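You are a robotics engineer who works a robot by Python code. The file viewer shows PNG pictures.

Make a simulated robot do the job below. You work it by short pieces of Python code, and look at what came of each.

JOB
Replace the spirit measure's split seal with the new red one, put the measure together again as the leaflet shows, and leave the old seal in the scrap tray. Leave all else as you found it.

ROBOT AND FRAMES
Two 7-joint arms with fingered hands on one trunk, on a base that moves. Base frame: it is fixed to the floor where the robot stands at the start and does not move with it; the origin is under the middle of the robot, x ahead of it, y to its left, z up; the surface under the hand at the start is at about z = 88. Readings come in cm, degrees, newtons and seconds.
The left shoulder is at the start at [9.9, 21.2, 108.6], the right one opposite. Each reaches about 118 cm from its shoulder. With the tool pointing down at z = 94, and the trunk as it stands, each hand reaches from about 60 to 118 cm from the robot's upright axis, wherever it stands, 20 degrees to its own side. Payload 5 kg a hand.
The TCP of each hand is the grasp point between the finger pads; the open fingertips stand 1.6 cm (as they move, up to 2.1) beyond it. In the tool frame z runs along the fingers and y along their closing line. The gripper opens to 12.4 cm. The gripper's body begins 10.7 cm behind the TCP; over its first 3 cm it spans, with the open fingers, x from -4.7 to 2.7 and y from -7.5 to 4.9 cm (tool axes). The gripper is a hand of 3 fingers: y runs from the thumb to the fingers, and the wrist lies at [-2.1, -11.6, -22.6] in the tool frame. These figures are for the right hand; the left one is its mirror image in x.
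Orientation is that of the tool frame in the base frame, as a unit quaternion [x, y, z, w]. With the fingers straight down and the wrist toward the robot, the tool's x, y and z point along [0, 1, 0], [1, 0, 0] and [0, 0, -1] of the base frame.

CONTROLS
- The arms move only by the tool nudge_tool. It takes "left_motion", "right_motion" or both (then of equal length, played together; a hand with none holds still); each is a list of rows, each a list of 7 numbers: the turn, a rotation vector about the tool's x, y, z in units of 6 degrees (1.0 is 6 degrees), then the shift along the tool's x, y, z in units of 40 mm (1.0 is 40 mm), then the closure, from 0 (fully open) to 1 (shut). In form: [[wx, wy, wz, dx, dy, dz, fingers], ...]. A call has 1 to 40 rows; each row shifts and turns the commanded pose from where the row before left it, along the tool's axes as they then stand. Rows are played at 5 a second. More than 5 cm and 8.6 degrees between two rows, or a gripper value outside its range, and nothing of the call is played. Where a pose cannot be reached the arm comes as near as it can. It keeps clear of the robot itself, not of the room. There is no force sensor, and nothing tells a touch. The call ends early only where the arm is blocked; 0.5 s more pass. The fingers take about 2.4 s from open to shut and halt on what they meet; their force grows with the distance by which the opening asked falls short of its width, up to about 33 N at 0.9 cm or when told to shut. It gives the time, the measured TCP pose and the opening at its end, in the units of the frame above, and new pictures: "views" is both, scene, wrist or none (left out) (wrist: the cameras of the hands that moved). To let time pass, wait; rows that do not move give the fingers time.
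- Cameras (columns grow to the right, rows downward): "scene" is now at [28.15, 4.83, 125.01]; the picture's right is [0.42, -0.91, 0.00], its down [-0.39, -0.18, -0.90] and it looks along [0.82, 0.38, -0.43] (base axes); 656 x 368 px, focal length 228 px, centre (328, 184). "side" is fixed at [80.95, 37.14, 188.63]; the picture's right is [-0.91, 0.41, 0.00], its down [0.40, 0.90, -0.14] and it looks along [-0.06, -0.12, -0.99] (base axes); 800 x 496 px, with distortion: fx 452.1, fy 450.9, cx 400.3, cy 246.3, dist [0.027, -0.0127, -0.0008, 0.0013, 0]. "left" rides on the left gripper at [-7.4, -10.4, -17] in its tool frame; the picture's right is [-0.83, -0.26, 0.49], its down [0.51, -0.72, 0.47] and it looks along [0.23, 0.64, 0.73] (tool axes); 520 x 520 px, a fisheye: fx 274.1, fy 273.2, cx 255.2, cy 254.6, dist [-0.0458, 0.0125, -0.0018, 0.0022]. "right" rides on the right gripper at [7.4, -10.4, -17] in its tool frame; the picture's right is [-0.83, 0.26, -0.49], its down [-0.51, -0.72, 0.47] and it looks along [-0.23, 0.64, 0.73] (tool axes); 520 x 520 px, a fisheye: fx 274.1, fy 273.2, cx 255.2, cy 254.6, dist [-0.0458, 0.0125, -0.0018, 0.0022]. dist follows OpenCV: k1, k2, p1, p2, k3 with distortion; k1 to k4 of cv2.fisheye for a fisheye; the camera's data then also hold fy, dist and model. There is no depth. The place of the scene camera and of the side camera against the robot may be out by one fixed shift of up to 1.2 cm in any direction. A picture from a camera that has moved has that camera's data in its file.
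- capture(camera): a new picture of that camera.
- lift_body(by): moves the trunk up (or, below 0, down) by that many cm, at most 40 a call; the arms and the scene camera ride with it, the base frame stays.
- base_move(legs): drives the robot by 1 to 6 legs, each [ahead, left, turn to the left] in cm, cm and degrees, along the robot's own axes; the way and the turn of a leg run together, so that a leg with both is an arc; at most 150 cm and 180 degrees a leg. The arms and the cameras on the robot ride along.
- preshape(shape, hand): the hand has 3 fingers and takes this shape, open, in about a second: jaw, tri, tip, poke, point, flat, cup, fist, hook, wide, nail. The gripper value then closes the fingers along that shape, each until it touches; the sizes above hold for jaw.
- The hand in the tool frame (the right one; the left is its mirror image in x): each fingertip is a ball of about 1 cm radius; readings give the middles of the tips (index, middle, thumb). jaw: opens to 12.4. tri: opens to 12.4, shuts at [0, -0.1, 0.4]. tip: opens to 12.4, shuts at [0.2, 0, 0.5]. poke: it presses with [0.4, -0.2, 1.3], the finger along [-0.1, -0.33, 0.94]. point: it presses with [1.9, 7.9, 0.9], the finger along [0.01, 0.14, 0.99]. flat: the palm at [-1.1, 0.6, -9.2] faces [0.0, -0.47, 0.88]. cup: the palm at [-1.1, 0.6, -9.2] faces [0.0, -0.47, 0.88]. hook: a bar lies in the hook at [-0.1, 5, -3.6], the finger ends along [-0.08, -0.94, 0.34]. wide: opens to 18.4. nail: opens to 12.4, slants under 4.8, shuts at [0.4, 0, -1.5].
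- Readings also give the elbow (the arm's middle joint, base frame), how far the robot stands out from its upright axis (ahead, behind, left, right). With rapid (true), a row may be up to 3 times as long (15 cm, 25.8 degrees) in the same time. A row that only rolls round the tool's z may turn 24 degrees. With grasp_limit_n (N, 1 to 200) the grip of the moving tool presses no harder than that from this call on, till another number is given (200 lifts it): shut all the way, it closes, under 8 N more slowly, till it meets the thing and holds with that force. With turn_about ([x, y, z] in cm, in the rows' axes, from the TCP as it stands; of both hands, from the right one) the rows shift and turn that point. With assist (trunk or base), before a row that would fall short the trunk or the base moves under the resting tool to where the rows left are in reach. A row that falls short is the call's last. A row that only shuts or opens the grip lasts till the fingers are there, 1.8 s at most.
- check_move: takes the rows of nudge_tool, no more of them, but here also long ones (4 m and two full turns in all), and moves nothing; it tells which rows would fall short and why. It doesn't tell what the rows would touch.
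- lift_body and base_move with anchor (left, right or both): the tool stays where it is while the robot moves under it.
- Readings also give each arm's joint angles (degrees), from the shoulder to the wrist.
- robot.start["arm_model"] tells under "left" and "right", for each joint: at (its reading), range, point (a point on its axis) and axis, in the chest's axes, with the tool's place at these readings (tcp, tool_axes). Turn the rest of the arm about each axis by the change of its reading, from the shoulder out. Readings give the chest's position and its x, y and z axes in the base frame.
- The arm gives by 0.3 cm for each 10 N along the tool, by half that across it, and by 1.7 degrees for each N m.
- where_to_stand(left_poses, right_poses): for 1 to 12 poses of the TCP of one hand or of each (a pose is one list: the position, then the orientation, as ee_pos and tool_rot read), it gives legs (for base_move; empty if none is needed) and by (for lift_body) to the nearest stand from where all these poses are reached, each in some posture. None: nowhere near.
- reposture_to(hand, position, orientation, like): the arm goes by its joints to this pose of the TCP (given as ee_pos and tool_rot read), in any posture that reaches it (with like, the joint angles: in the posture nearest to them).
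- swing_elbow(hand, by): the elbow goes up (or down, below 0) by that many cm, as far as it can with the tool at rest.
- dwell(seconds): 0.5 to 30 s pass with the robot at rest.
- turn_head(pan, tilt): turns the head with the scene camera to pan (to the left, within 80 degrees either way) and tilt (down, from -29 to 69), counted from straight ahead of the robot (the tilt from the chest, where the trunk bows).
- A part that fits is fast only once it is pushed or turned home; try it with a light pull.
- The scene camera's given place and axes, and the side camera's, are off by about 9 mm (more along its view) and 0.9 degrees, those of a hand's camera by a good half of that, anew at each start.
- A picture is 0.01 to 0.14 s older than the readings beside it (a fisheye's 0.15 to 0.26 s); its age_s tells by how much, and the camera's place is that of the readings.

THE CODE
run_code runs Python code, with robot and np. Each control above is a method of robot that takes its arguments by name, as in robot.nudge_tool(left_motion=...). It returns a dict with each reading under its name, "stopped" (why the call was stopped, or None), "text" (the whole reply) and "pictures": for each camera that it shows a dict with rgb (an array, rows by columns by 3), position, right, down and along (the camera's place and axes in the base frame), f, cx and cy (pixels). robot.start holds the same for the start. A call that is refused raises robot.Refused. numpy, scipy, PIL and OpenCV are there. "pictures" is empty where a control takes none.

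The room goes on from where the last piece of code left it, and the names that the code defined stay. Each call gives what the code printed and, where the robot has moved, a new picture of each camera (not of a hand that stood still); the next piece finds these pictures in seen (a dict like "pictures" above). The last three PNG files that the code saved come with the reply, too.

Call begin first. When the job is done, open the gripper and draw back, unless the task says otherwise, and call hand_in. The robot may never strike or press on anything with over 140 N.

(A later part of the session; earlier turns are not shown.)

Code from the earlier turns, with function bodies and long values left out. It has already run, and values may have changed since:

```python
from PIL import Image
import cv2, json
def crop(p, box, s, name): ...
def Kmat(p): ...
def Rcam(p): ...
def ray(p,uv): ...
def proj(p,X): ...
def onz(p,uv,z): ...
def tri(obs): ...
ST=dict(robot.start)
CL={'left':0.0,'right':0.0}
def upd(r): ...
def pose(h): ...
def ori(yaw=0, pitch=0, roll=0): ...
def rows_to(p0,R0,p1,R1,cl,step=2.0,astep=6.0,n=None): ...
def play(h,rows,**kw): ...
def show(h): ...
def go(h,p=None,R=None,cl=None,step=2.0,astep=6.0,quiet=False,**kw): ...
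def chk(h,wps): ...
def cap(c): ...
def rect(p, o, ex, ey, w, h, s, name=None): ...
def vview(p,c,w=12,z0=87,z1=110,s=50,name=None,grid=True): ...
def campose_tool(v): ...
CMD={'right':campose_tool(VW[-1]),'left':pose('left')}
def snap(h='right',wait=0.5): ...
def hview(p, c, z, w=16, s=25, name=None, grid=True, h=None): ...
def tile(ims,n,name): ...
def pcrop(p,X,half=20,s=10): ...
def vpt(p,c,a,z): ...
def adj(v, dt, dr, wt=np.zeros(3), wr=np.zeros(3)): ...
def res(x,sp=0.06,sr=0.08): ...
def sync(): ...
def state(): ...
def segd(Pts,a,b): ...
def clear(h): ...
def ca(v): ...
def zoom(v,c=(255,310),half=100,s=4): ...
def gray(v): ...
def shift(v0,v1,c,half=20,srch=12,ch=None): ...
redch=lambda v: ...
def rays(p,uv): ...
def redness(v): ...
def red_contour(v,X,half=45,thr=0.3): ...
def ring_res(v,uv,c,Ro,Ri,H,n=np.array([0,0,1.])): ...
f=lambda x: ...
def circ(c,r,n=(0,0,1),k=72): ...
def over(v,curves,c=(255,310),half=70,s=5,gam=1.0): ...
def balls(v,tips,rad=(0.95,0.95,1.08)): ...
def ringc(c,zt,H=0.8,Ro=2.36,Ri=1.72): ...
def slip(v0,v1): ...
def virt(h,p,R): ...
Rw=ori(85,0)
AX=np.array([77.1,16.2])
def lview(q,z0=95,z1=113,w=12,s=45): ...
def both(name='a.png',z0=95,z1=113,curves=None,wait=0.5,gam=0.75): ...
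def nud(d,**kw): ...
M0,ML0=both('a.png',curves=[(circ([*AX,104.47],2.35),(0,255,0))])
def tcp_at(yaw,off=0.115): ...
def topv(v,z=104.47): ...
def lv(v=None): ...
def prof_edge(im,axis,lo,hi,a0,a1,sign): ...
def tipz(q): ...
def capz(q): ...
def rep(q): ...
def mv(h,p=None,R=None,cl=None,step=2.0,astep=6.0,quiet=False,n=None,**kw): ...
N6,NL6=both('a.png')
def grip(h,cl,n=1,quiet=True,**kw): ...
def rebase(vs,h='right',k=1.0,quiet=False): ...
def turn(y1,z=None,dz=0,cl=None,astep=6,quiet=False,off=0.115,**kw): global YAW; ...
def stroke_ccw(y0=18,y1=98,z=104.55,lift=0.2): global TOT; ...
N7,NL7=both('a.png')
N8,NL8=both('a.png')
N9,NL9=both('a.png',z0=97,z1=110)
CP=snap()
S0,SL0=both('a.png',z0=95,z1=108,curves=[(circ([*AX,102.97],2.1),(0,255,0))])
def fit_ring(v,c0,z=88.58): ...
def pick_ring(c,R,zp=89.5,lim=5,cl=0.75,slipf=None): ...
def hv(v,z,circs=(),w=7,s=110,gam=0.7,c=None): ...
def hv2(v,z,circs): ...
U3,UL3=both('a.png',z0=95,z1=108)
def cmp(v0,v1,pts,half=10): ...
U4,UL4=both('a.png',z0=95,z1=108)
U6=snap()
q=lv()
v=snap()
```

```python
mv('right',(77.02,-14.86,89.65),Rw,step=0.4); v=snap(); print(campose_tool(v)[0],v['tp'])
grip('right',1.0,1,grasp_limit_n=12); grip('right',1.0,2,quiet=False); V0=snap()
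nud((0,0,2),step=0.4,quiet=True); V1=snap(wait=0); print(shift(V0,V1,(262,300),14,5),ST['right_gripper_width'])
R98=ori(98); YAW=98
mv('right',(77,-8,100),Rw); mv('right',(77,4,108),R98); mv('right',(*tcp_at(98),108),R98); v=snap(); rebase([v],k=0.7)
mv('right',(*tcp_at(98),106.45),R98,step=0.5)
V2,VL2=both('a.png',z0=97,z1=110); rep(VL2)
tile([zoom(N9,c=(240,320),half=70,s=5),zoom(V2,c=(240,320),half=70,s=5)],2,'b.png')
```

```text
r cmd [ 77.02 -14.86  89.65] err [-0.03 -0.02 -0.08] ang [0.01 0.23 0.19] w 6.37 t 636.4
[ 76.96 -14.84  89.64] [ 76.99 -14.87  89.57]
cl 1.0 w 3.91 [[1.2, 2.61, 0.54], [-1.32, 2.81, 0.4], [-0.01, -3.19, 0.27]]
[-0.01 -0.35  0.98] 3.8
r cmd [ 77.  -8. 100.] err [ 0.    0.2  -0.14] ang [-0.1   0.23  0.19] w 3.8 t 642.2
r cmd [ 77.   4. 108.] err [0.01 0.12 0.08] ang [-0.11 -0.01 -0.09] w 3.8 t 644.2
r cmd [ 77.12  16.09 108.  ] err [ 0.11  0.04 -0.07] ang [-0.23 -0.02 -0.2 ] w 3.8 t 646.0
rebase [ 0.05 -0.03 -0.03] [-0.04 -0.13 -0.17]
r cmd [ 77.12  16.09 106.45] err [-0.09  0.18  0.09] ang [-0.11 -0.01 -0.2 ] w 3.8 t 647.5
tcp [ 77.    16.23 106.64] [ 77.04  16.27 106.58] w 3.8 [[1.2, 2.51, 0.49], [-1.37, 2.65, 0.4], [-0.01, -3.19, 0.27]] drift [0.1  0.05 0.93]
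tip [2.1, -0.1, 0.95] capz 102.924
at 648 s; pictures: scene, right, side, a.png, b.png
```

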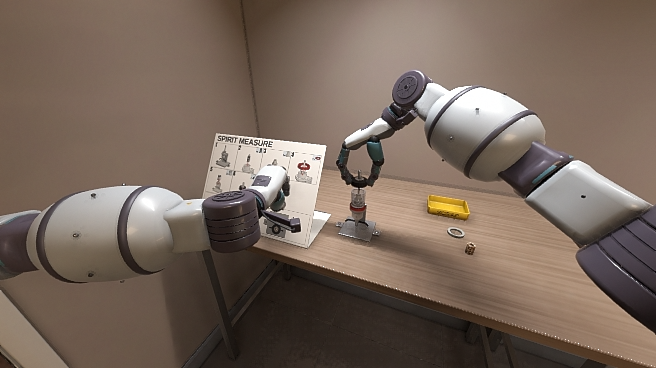

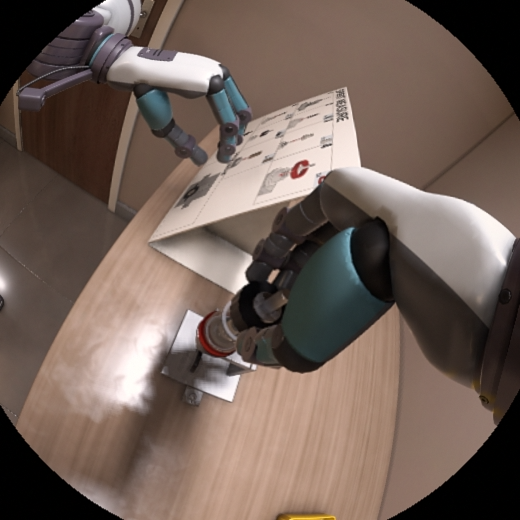

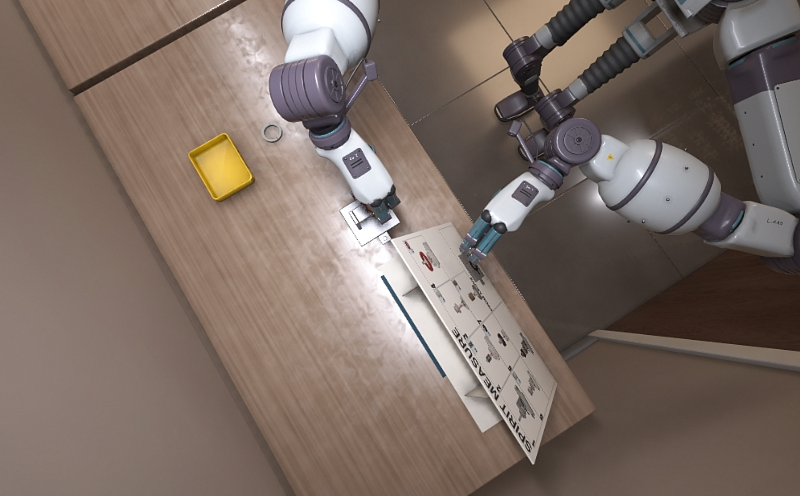

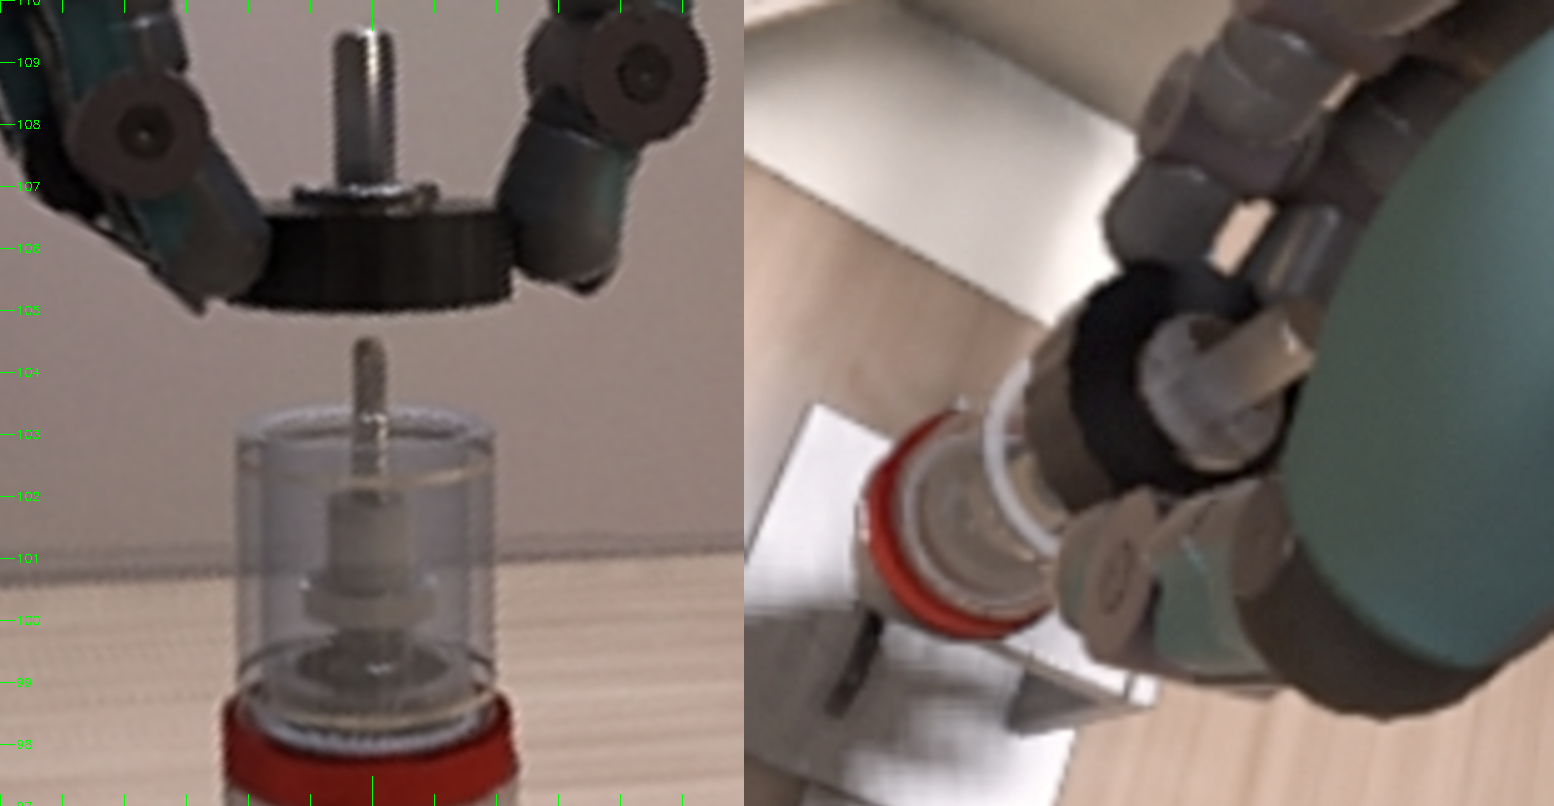

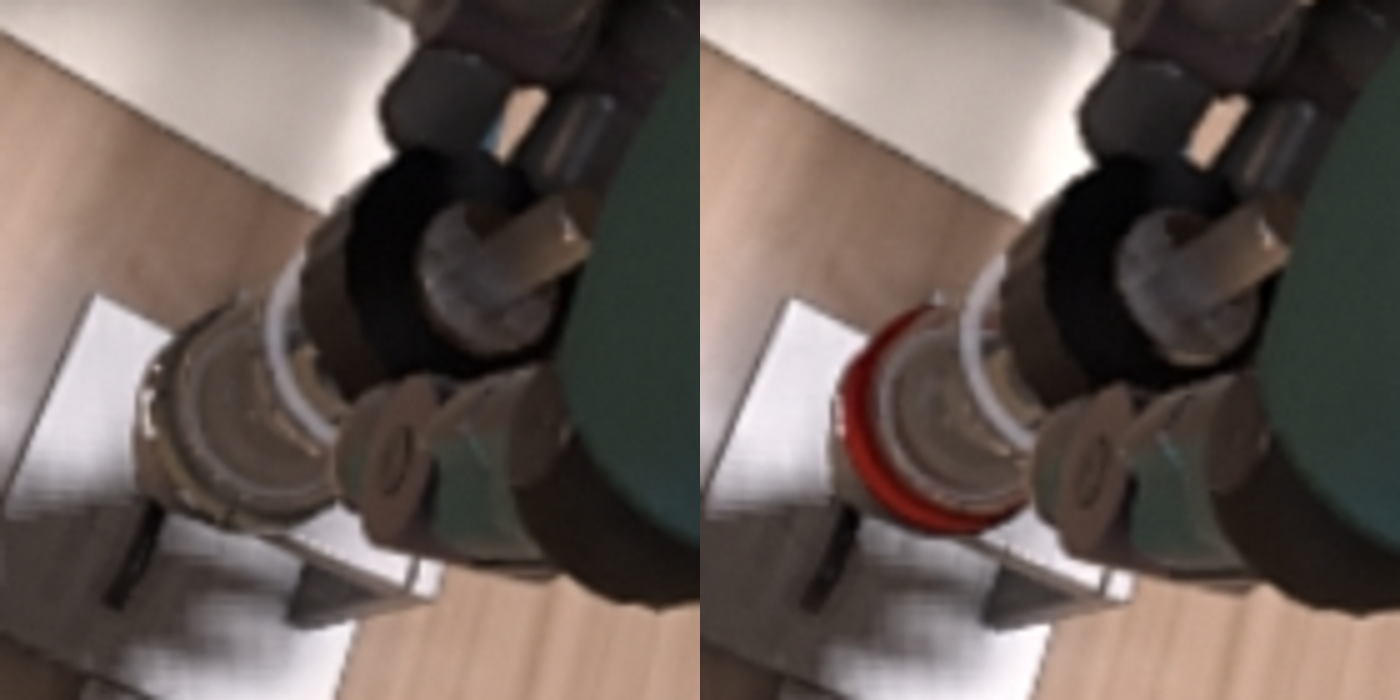

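```python
def hg(v,c,z,w,s=50): return cv2.cvtColor(hview(ca(v),c,z,w,s,grid=False),cv2.COLOR_RGB2GRAY).astype(np.float32)
def hshift(v0,z0,v1,z1,c,w,m=0.7,s=50):
    t=hg(v0,c,z0,w,s); a=hg(v1,c,z1,w+2*m,s); r=cv2.matchTemplate(a,t,cv2.TM_CCOEFF_NORMED); j,i=np.unravel_index(r.argmax(),r.shape)
    return np.array([-(j-m*s)/s,-(i-m*s)/s]),float(r.max())
def ref_shift(v0,v1,verbose=True):
    out=[]
    for c,z,w in (((73.65,20.5),88.6,2.5),((77.6,12.8),91.7,2.4),((82.6,15.4),96.7,2.2),((80.0,10.3),88.7,3.0)):
        d,s=hshift(v0,z,v1,z,c,w); out.append([*d,s])
    out=np.array(out)
    if verbose: print(out)
    g=out[out[:,2]>0.8]; return np.median(g[:,:2],0)
def cap_off(v,q,v0=None,q0=None,verbose=True):
    v0=v0 or N7; q0=q0 or NL7
    t0,t1=tipz(lv(q0)),tipz(q)
    d,s=hshift(v0,104.8+t0[0],v,104.8+t1[0],AX+[-0.5,0],2.6); r=ref_shift(v0,v,verbose)
    print('cap dz %.2f'%t1[0],'right cam off',d-r,'(%.2f)'%s,' left cam y off %.2f'%-(t1[1]-t0[1])); return d-r,-(t1[1]-t0[1]),t1[0]
for v,q in ((N8,NL8),(N9,NL9),(N6,NL6),(V2,VL2)): cap_off(v,lv(q))
```

```text
[[-0.14  0.06  1.  ]
 [-0.14  0.1   0.98]
 [-0.16  0.22  0.97]
 [-0.1   0.12  0.92]]
cap dz 1.12 right cam off [-0.04  0.01] (0.95)  left cam y off 0.05
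[[ 0.02 -0.18  0.99]
 [-0.   -0.16  0.97]
 [-0.02  0.24  0.87]
 [ 0.04 -0.14  0.9 ]]
cap dz 1.77 right cam off [-0.03  0.15] (0.93)  left cam y off 0.15
[[-0.16  0.04  1.  ]
 [-0.16  0.08  0.98]
 [-0.18  0.08  0.99]
 [-0.12  0.08  0.89]]
cap dz 0.42 right cam off [-0.04  0.  ] (0.96)  left cam y off 0.03
[[-0.14  0.08  0.99]
 [-0.14  0.1   0.98]
 [-0.12  0.28  0.94]
 [-0.08  0.1   0.89]]
cap dz 2.10 right cam off [0.01 0.04] (0.95)  left cam y off 0.07
at 648 s; pictures: none, as the robot has not moved
```

```python
nud((0,-0.05,-0.35),step=0.12,quiet=True); v=snap(); q=lv(); d,yl,dz=cap_off(v,q,verbose=False)
nud((-d[0],-0.5*(d[1]+yl),-0.1),quiet=True); v=snap(); q=lv(); d,yl,dz=cap_off(v,q,verbose=False)
nud((0,0,-0.45),step=0.09)
V3,VL3=both('a.png',z0=97,z1=110); cap_off(V3,VL3,verbose=False);
```

```text
cap dz 1.67 right cam off [ 0.03 -0.08] (0.95)  left cam y off -0.07
cap dz 1.65 right cam off [ 0.   -0.02] (0.96)  left cam y off 0.02
r cmd [ 77.09  16.11 105.55] err [-0.03  0.09 -0.02] ang [-0.11 -0.01 -0.2 ] w 3.8 t 651.7
tcp [ 77.13  16.3  105.62] [ 77.05  16.19 105.54] w 3.8 [[1.2, 2.51, 0.49], [-1.22, 2.78, 0.44], [-0.01, -3.19, 0.27]] drift [0.1  0.04 0.93]
cap dz 1.05 right cam off [0.06 0.04] (0.99)  left cam y off 0.02
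at 652 s; pictures: scene, right, side, a.png
```

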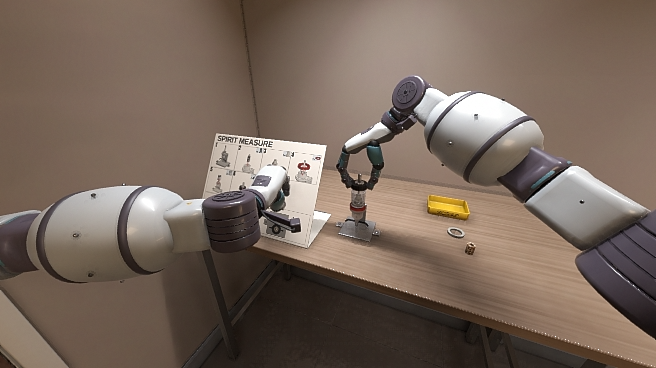

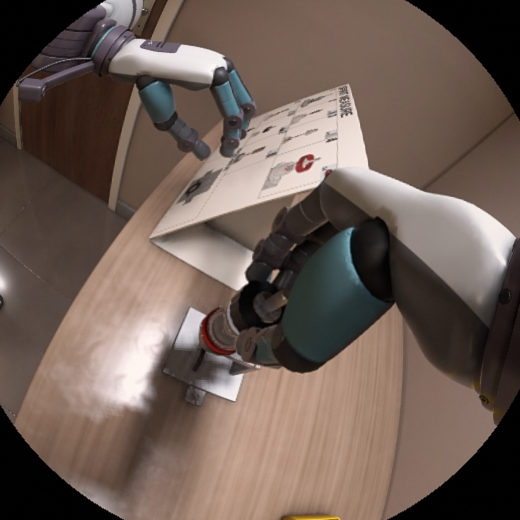

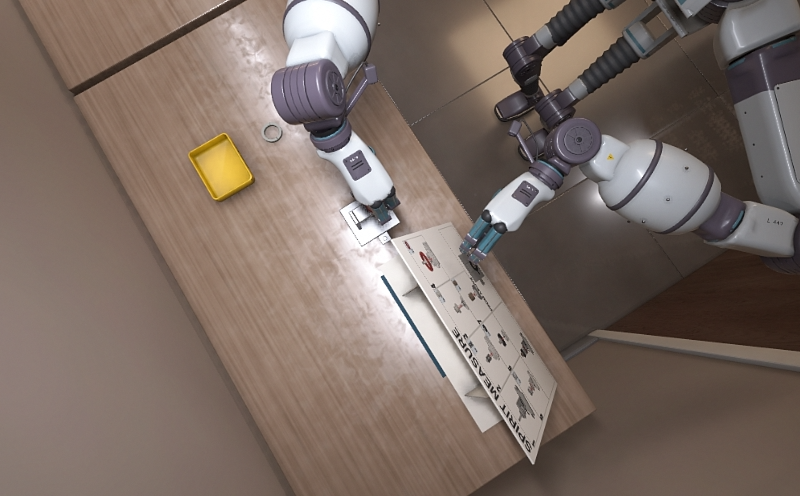

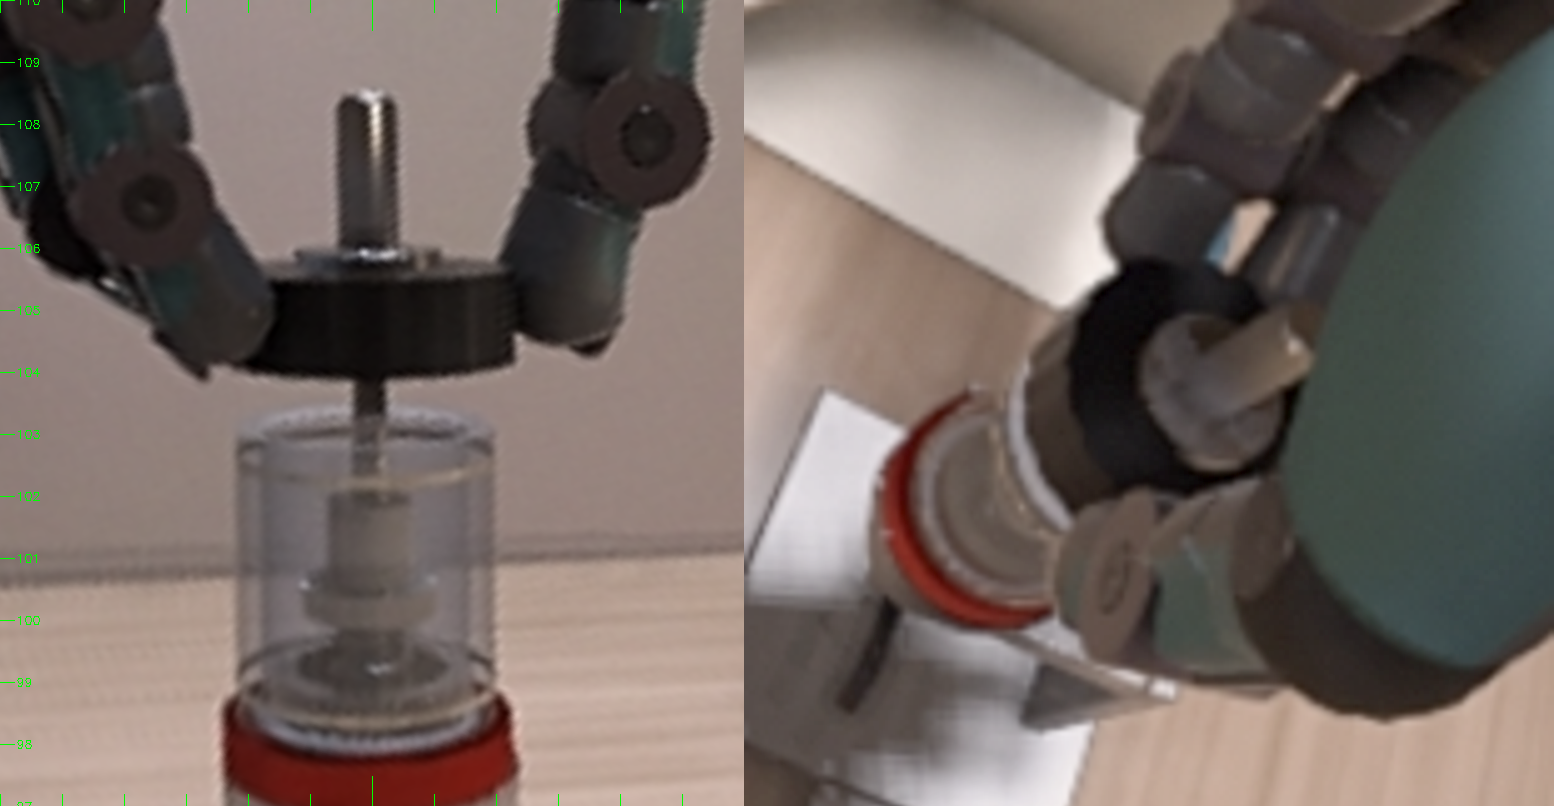

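```python
for i in range(3):
    nud((0,0,-0.15),quiet=True); upd(robot.dwell(seconds=0.5)); print(CMD['right'][0],pose('right')[0],end=' '); rep(lv())
OFF=CMD['right'][0][:2]-(AX-0.115*R98.apply([0,1,0])[:2]); print(OFF)
turn(58,dz=-0.02,astep=4); upd(robot.dwell(seconds=0.5)); rep(lv())
turn(18,dz=-0.02,astep=4); upd(robot.dwell(seconds=0.5)); q=lv(); rep(q)
def capz2(q,a0=60,a1=130):
    im=vview(q,AX,w=4,z0=101,z1=106,s=60,grid=False); return 106-prof_edge(im,0,100,230,a0-50,a1-40,1)/60
z1=capz2(q); nud((0,0,0.5),step=0.12)
V4,VL4=both('a.png',z0=97,z1=110); print(z1,capz2(VL4))
```

```text
[ 77.09  16.11 105.4 ] [ 77.12  16.17 105.51] tip [0.917, -0.05, 0.97] capz 103.731
[ 77.09  16.11 105.25] [ 77.06  16.1  105.19] tip [0.783, -0.033, 0.97] capz 103.567
[ 77.09  16.11 105.1 ] [ 77.04  16.1  105.15] tip [0.783, -0.033, 0.97] capz 103.555
[-0.03  0.02]
yaw 58 cmd [ 77.01  16.13 105.08] err [0.   0.07 0.1 ] ang [ 0.33 -0.09  0.31] w 3.79
tip [0.783, -0.017, 0.98] capz 103.551
yaw 18 cmd [ 76.96  16.19 105.06] err [0.24 0.12 0.05] ang [ 0.3  -0.36  0.39] w 3.78
tip [-2.2, -0.367, 0.52] capz 103.540
r cmd [ 76.96  16.19 105.56] err [ 0.27  0.12 -0.4 ] ang [-0.29 -0.21  0.23] w 3.83 t 662.4
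tcp [ 77.19  16.25 105.5 ] [ 77.23  16.22 105.21] w 3.83 [[1.33, 2.62, 0.53], [-1.36, 2.75, 0.52], [0.05, -3.08, 0.27]] drift [-0.1  -0.05  0.98]
103.56968039246784 103.5956601312265
at 663 s; pictures: scene, right, side, a.png
```

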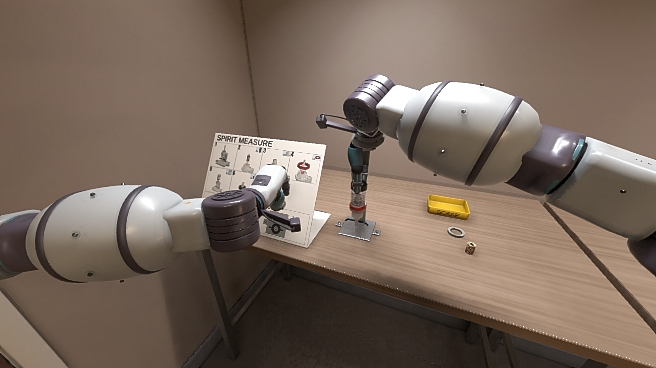

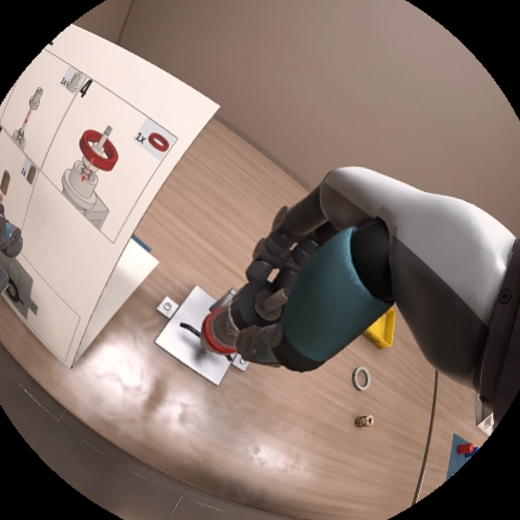

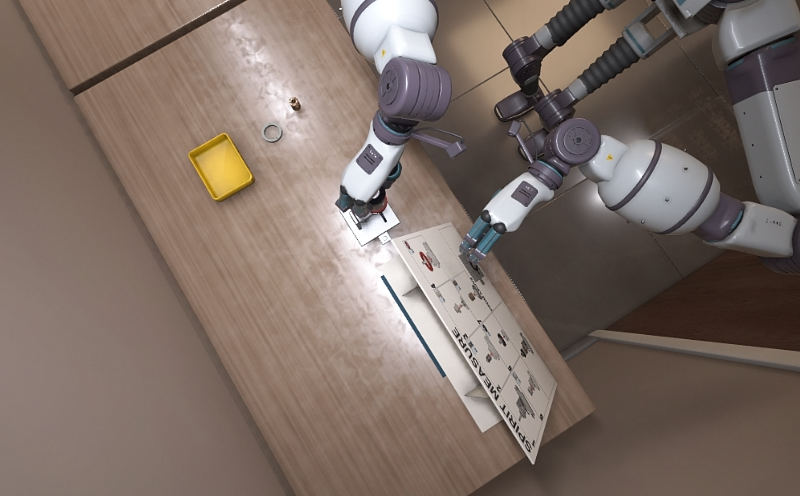

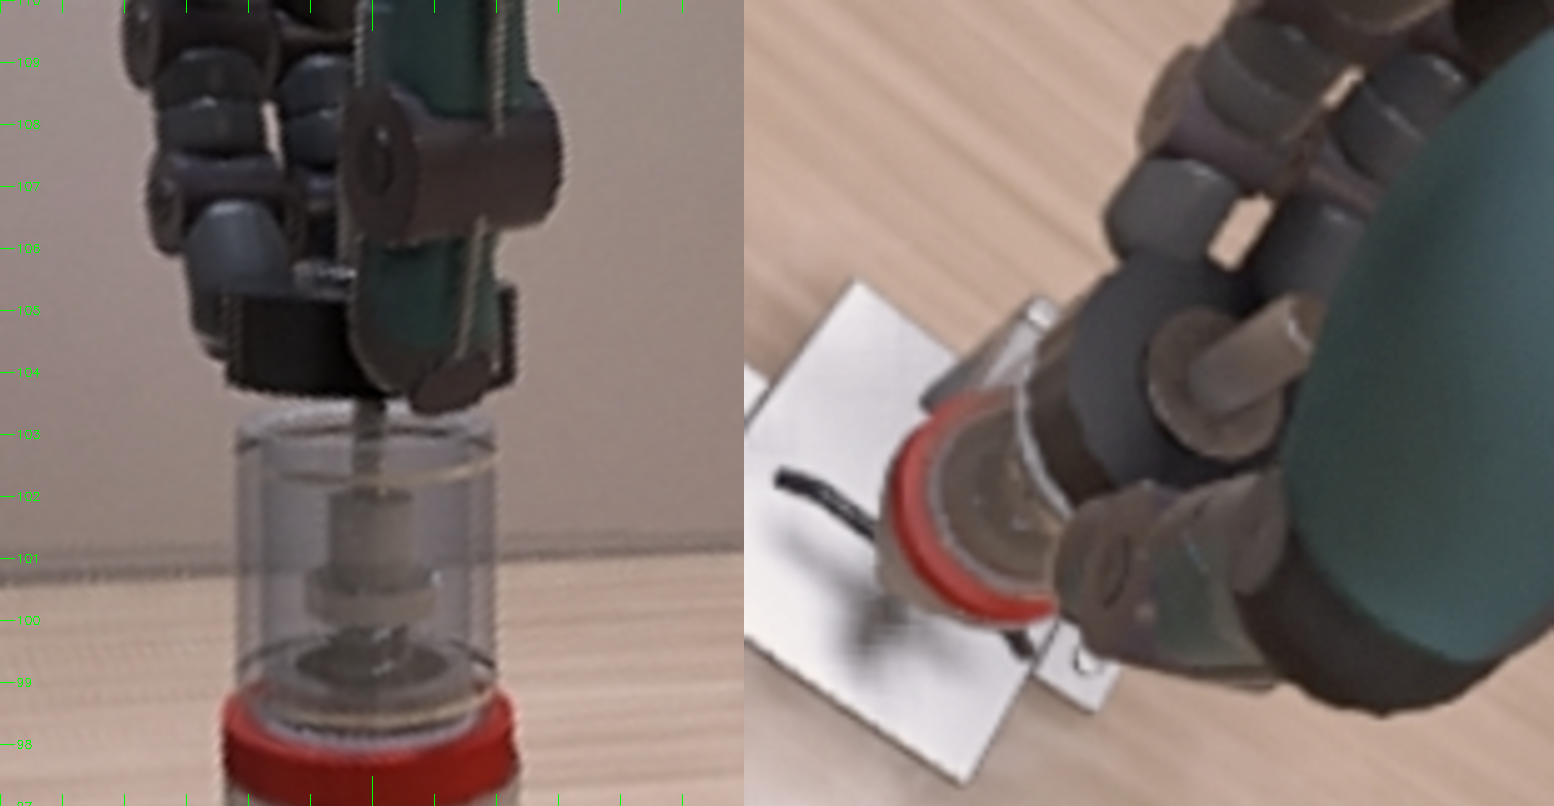

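```python
nud((0,0,-0.4),quiet=True); OFF=np.array([0.03,0.02]); CW=80; CZ=103.53
def stroke_cw(y0=98,y1=18,lim=15,astep=5,push=0.08,mid=False):
    global CW,CZ
    if CL['right']>0.6: grip('right',0.52,1)
    z=CZ+1.5
    va=snap(wait=0); turn(y0,z=z,astep=8,quiet=True); vb=snap(wait=0.5); q=lv(); CZ=capz(q); t=tipz(q)
    rebase([va,vb],k=0.6,quiet=True); mv('right',(*tcp_at(y0),z),ori(y0),quiet=True)
    grip('right',1.0,1,grasp_limit_n=lim); nud((0,0,-push),quiet=True); f0=np.array(ST['right_fingertips'])
    turn(y1,dz=-0.04,astep=astep,quiet=True); p,R=pose('right'); f1=np.array(ST['right_fingertips'])
    print('before stroke: CW',CW,'capz %.3f tip %.3f'%(CZ,t[0]),'| end err',p-CMD['right'][0],'ang',(R*CMD['right'][1].inv()).as_rotvec(degrees=True),'tips dx',(f1-f0)[:,0],'w',ST['right_gripper_width'])
    CW+=y0-y1; return vb,q
for k in range(8): v,q=stroke_cw()
Image.fromarray(lview(q,95,110,s=50)).save('a.png')
```

```text
before stroke: CW 80 capz 103.537 tip 0.750 | end err [ 0.15 -0.03  0.09] ang [ 0.21 -0.29 -0.18] tips dx [ 0.   -0.14 -0.04] w 3.7
before stroke: CW 160 capz 103.516 tip 0.783 | end err [ 0.11 -0.07  0.  ] ang [ 0.19 -0.13  0.07] tips dx [-0.02  0.03 -0.04] w 3.85
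before stroke: CW 240 capz 103.473 tip 0.717 | end err [ 0.11 -0.13 -0.04] ang [ 0.19 -0.13 -0.18] tips dx [ 0.   -0.14 -0.06] w 3.68
before stroke: CW 320 capz 103.413 tip 0.650 | end err [ 0.18 -0.08 -0.01] ang [ 0.16  0.03 -0.18] tips dx [ 0.   -0.07  0.09] w 3.87
before stroke: CW 400 capz 103.370 tip 0.617 | end err [ 0.21 -0.08  0.08] ang [-0.04 -0.25 -0.27] tips dx [0.1  0.11 0.  ] w 3.66
before stroke: CW 480 capz 103.320 tip 0.583 | end err [ 0.09 -0.07  0.08] ang [ 0.09 -0.07  0.14] tips dx [0.   0.07 0.02] w 3.5
before stroke: CW 560 capz 103.296 tip 0.567 | end err [0.04 0.16 0.02] ang [ 0.03 -0.16  0.14] tips dx [ 0.   -0.01 -0.09] w 3.92
before stroke: CW 640 capz 103.238 tip 0.500 | end err [0.03 0.04 0.07] ang [ 0.05 -0.32 -0.34] tips dx [-0.02  0.    0.15] w 3.69
at 748 s; pictures: scene, right, side, a.png
```

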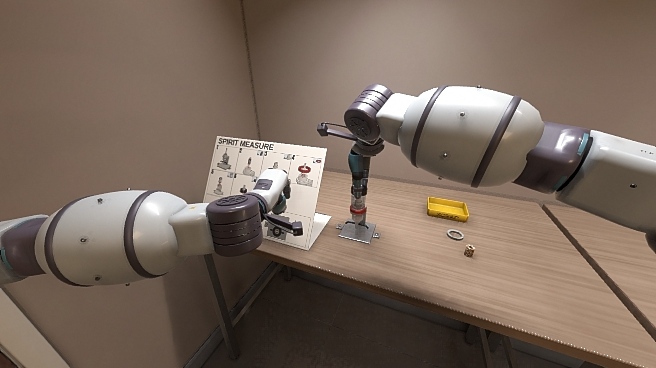

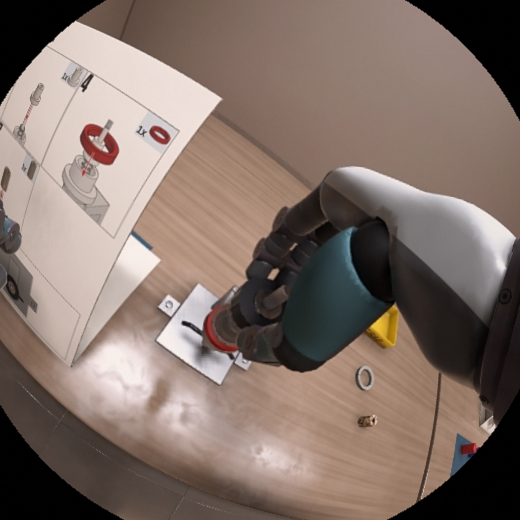

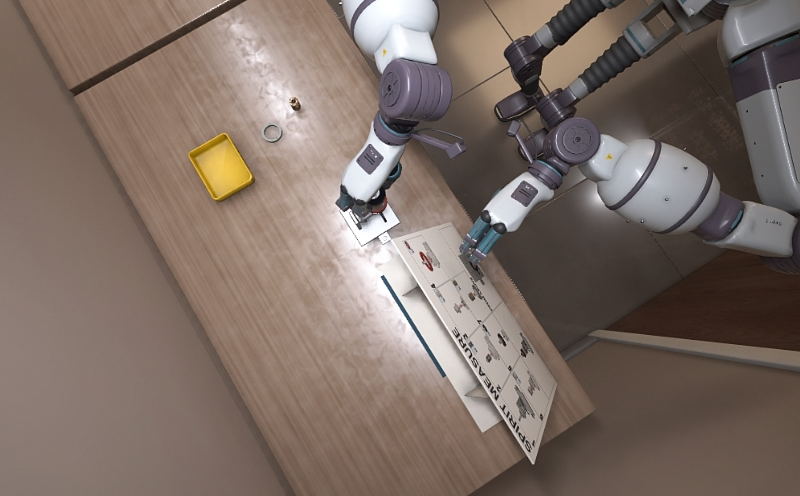

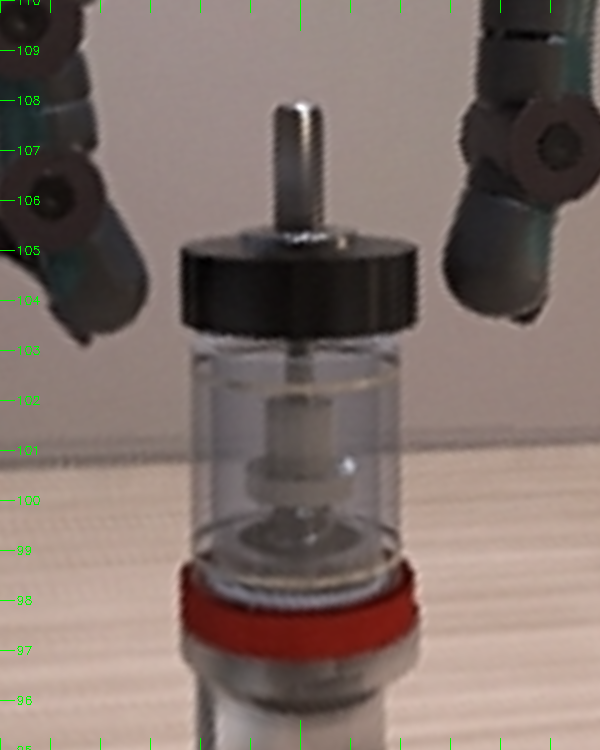

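```python
state(); clear('left'); clear('right')
for k in range(8): v,q=stroke_cw()
Image.fromarray(lview(q,95,110,s=50)).save('a.png'); state()
```

```text
robot x, y, heading [-2.7, -12.98, 5.7]
stands out [89.7, 28.3, 75.8, 32.2]
chest position [4.54, -12.08, 117.4]
trunk travel left (down, up) [-35.5, 20.8]
left_ee_pos [63.62, 32.91, 102.48]
left_elbow [11.54, 55.95, 110.44]
left_joint angles [88.3, 77.8, -60.9, 137.0, 3.7, -80.5, 86.0]
right_ee_pos [77.05, 16.22, 104.75]
right_elbow [55.95, -32.47, 121.74]
right_joint angles [128.2, 8.5, -84.5, 83.0, 61.8, -79.7, 63.7]
{'leaf': {'fore': 24.2, 'hand': 6.2, 'cam': 19.7}, 'meas': {'fore': 28.5, 'hand': 15.7, 'cam': 22.0}} elbow [ 11.54  55.95 110.44]
{'leaf': {'fore': 17.9, 'hand': 5.8, 'cam': 13.8}, 'meas': {'fore': 15.6, 'hand': -3.1, 'cam': 14.6}} elbow [ 55.95 -32.47 121.74]
before stroke: CW 720 capz 103.202 tip 0.467 | end err [ 0.06 -0.06  0.16] ang [ 0.27  0.37 -0.02] tips dx [ 0.08  0.1  -0.09] w 3.92
before stroke: CW 800 capz 103.102 tip 0.417 | end err [0.06 0.07 0.14] ang [ 0.23  0.12 -0.18] tips dx [ 0.   0.  -0.1] w 3.85
before stroke: CW 880 capz 103.027 tip 0.367 | end err [ 0.12 -0.02  0.02] ang [ 0.05 -0.32  0.07] tips dx [0. 0. 0.] w 3.62
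before stroke: CW 960 capz 103.011 tip 0.333 | end err [ 0.08 -0.15 -0.08] ang [ 0.19 -0.13 -0.27] tips dx [-0.07 -0.1   0.04] w 3.78
before stroke: CW 1040 capz 102.975 tip 0.283 | end err [ 0.01 -0.06  0.08] ang [ 0.35 -0.11 -0.18] tips dx [ 0.2   0.03 -0.08] w 3.67
before stroke: CW 1120 capz 102.947 tip 0.250 | end err [ 0.18 -0.11  0.04] ang [-0.35  0.11 -0.02] tips dx [ 0.    0.08 -0.05] w 3.6
before stroke: CW 1200 capz 102.906 tip 0.217 | end err [0.16 0.01 0.09] ang [ 0.05 -0.32 -0.02] tips dx [ 0.   -0.09  0.15] w 3.73
before stroke: CW 1280 capz 102.847 tip 0.150 | end err [ 0.07 -0.01  0.14] ang [-0.16 -0.03 -0.18] tips dx [ 0.13  0.   -0.11] w 3.84
robot x, y, heading [-2.7, -12.99, 5.7]
stands out [89.8, 28.0, 75.7, 31.9]
chest position [4.34, -12.18, 118.37]
trunk travel left (down, up) [-36.5, 19.9]
left_ee_pos [63.6, 33.03, 102.34]
left_elbow [11.6, 55.8, 110.76]
left_joint angles [85.9, 77.5, -60.5, 136.5, 2.3, -80.2, 86.6]
right_ee_pos [77.09, 16.17, 104.43]
right_elbow [55.3, -32.35, 125.82]
right_joint angles [132.0, 8.5, -92.0, 82.7, 66.6, -74.2, 66.1]
at 831 s; pictures: scene, right, side, a.png
```

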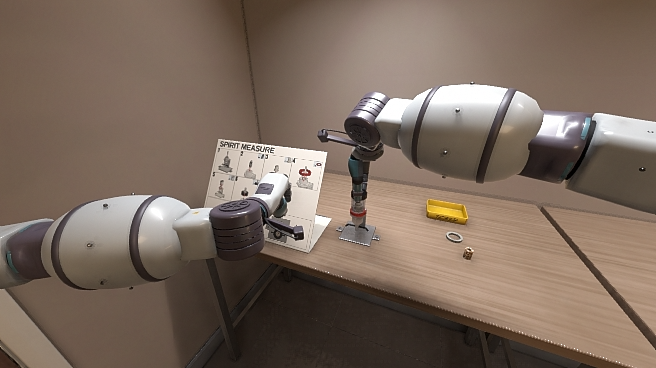

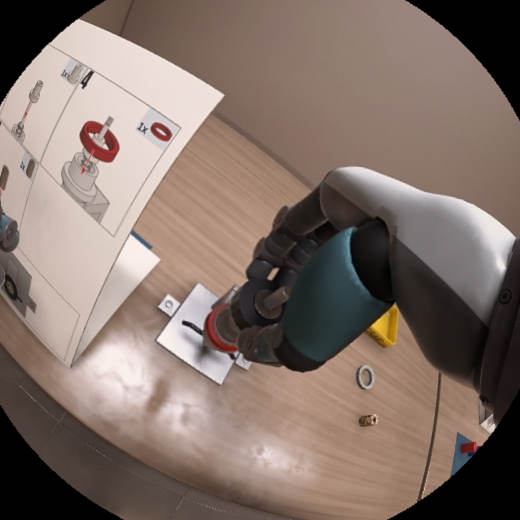

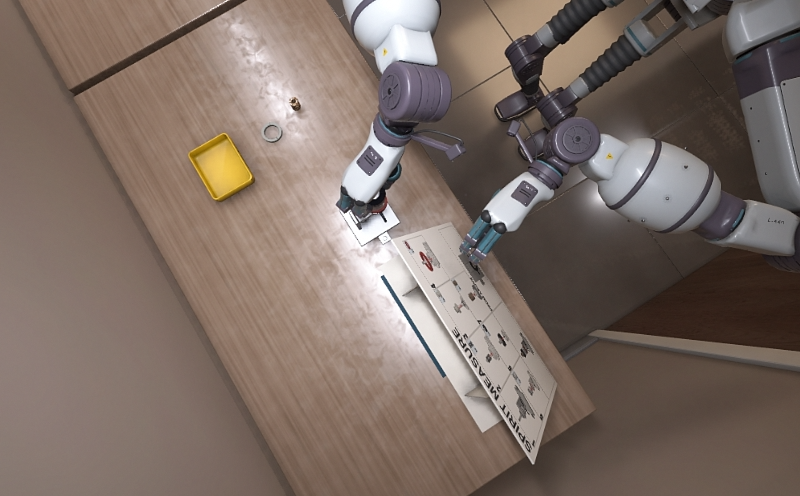

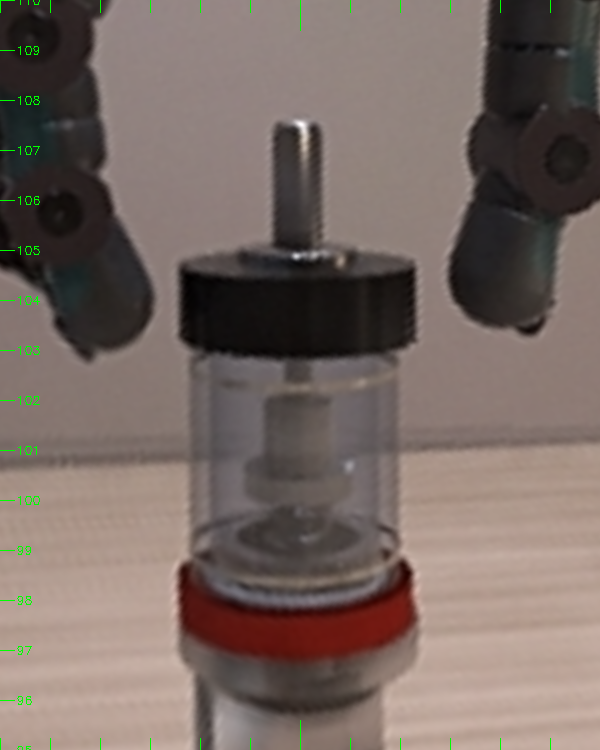

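```python
def stroke_fine(y0=98,y1=18,lim=15,stepd=10,stop=0.75):
    global CW,CZ
    if CL['right']>0.6: grip('right',0.52,1)
    z=CZ+1.48
    va=snap(wait=0); turn(y0,z=z,astep=8,quiet=True); vb=snap(wait=0.5); q=lv(); CZ=capz(q); print('CW',CW,'capz %.3f'%CZ,tipz(q)[0])
    rebase([va,vb],k=0.6,quiet=True); mv('right',(*tcp_at(y0),z),ori(y0),quiet=True)
    grip('right',1.0,1,grasp_limit_n=lim); nud((0,0,-0.05),quiet=True); v0=snap(); pics=[v0]; lag=0
    for y in range(y0-stepd,y1-1,-stepd):
        turn(y,dz=-0.005,astep=3.4,quiet=True); v=snap(wait=0); pics.append(v); CW+=stepd
        a1=(v['tR']*v['cR'].inv()).as_rotvec(degrees=True)[2]; a2=(campose_tool(v)[1]*v['cR'].inv()).as_rotvec(degrees=True)[2]; lag=0.5*(a1+a2)
        print('  yaw',y,'lag %.2f'%lag,'tips x',np.array(ST['right_fingertips'])[:,0],'idx',shift(v0,v,(258,266),7,4)[:2],'th',shift(v0,v,(247,342),9,4)[:2],'w',ST['right_gripper_width'])
        if lag>stop: print('  tight'); break
    return pics,lag
def ribs(pics,name): tile([(255*(zoom(v,c=(248,305),half=33,s=5)/255.)**0.5).astype(np.uint8) for v in pics],5,name)
pics,lag=stroke_fine(); ribs(pics,'a.png')
if lag<0.75: pics,lag=stroke_fine(); ribs(pics,'b.png')
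```

```text
CW 1360 capz 102.798 0.117
  yaw 88 lag 0.28 tips x [ 1.31 -1.17  0.05] idx [-0.72  0.49] th [ 0.57 -0.26] w 3.57
  yaw 78 lag -0.12 tips x [ 1.31 -1.34  0.05] idx [-2.05  3.1 ] th [0.33 0.33] w 3.62
  yaw 68 lag -0.17 tips x [ 1.31 -1.34  0.05] idx [-1.1   0.27] th [ 0.13 -0.62] w 3.61
  yaw 58 lag -0.04 tips x [ 1.31 -1.3  -0.02] idx [-1.71  1.32] th [ 0.02 -1.3 ] w 3.57
  yaw 48 lag -0.06 tips x [ 1.31 -1.3   0.06] idx [-1.97  0.97] th [-0.09 -1.5 ] w 3.57
  yaw 38 lag 0.33 tips x [ 1.31 -1.3  -0.03] idx [-1.96  1.03] th [ 0.39 -1.29] w 3.57
  yaw 28 lag 0.18 tips x [ 1.31 -1.3  -0.03] idx [-1.99  0.91] th [ 1.1  -2.55] w 3.62
  yaw 18 lag 0.11 tips x [ 1.31 -1.3  -0.05] idx [-1.02  0.1 ] th [ 1.75 -3.38] w 3.62
CW 1440 capz 102.755 0.083
  yaw 88 lag 0.53 tips x [ 1.21 -1.18 -0.12] idx [-0.13 -0.06] th [2.16 1.24] w 3.8
  yaw 78 lag 0.54 tips x [ 1.22 -1.17 -0.12] idx [-0.99  1.1 ] th [1.74 0.95] w 3.68
  yaw 68 lag 0.75 tips x [ 1.22 -1.1  -0.12] idx [-1.09  1.02] th [1.93 0.38] w 3.67
  tight
at 857 s; pictures: scene, right, side, a.png, b.png
```

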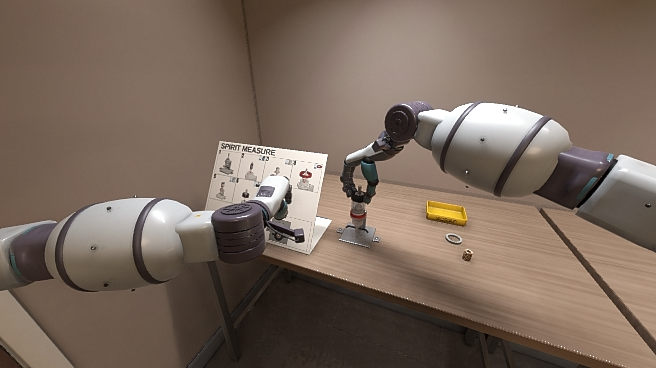

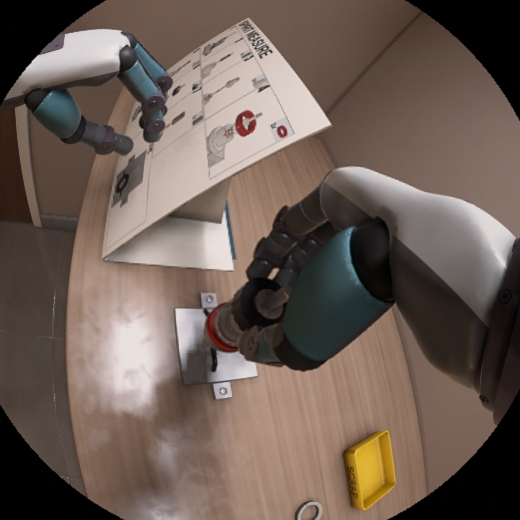

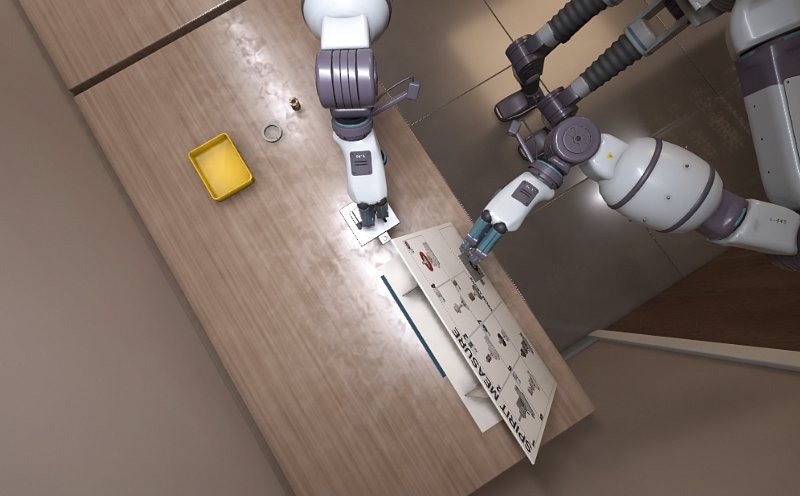

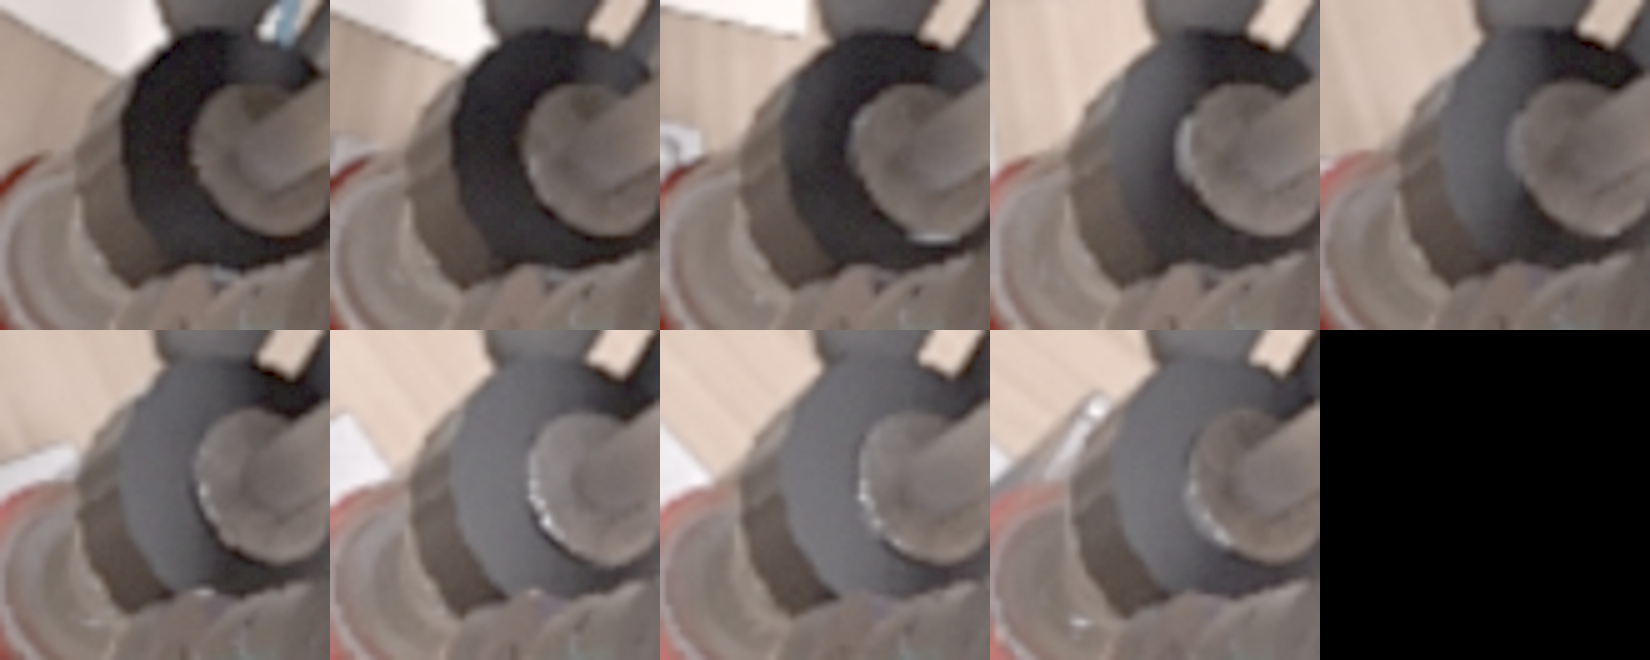

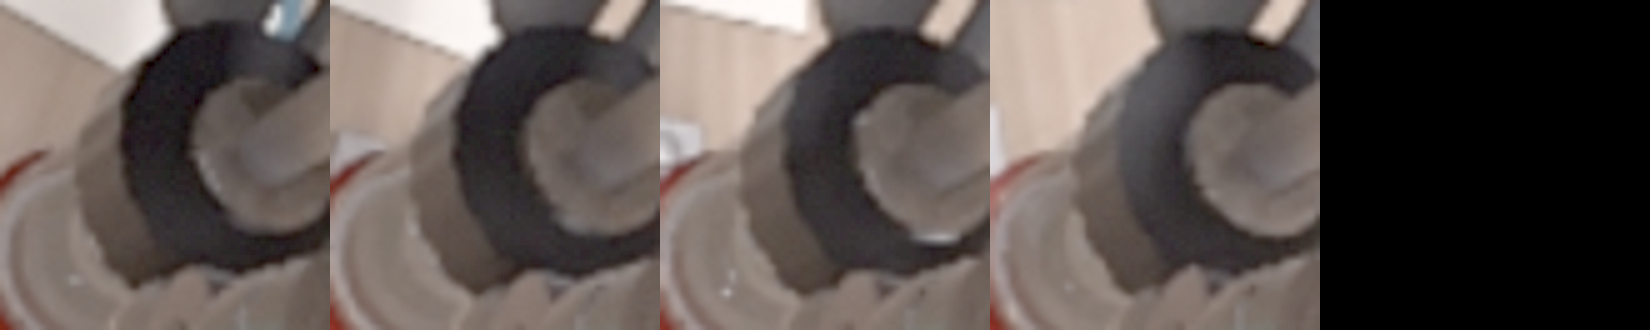

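```python
grip('right',0.48,1); turn(85,z=104.4,astep=8); v=snap(); W1=v; q=lv(); WL1=q; rep(q); rep(lv(ML0))
def lg(q,z0,z1,w,s=100): return cv2.cvtColor(vview(q,AX,w=w,z0=z0,z1=z1,s=s,grid=False),cv2.COLOR_RGB2GRAY).astype(np.float32)
def lshift(q0,q1,z0,z1,w,m=0.4,s=100):
    r=cv2.matchTemplate(lg(q1,z0-m,z1+m,w+2*m),lg(q0,z0,z1,w),cv2.TM_CCOEFF_NORMED); j,i=np.unravel_index(r.argmax(),r.shape)
    return 'dz %.2f da %.2f (%.2f)'%(-(j-m*s)/s,(i-m*s)/s,r.max())
def lcmp(q0,q1):
    for nm,(z0,z1,w) in dict(tube=(106.6,108,1.6),captop=(104,105.3,5),capbot=(102.5,103.3,5),valve=(99.8,101.3,2.8),flange=(95.3,96.7,5.2),cone=(92,94.5,4)).items(): print(' ',nm,lshift(q0,q1,z0,z1,w))
lcmp(lv(ML0),q)
tile([vview(lv(ML0),AX,w=7,z0=95,z1=108.5,s=70),vview(q,AX,w=7,z0=95,z1=108.5,s=70)],2,'a.png')
```

```text
yaw 85 cmd [ 77.12  16.11 104.4 ] err [ 0.12  0.04 -0.1 ] ang [-0.11  0.12  0.19] w 6.21
tip [0.033, 0.0, 0.98] capz 102.720
tip [-0.017, -0.017, 0.99] capz 102.710
  tube dz 0.04 da 0.02 (0.98)
  captop dz 0.02 da 0.01 (0.98)
  capbot dz 0.01 da 0.00 (0.99)
  valve dz 0.02 da 0.03 (0.90)
  flange dz -0.01 da 0.03 (0.99)
  cone dz -0.01 da 0.01 (0.99)
at 860 s; pictures: scene, right, side, a.png
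```

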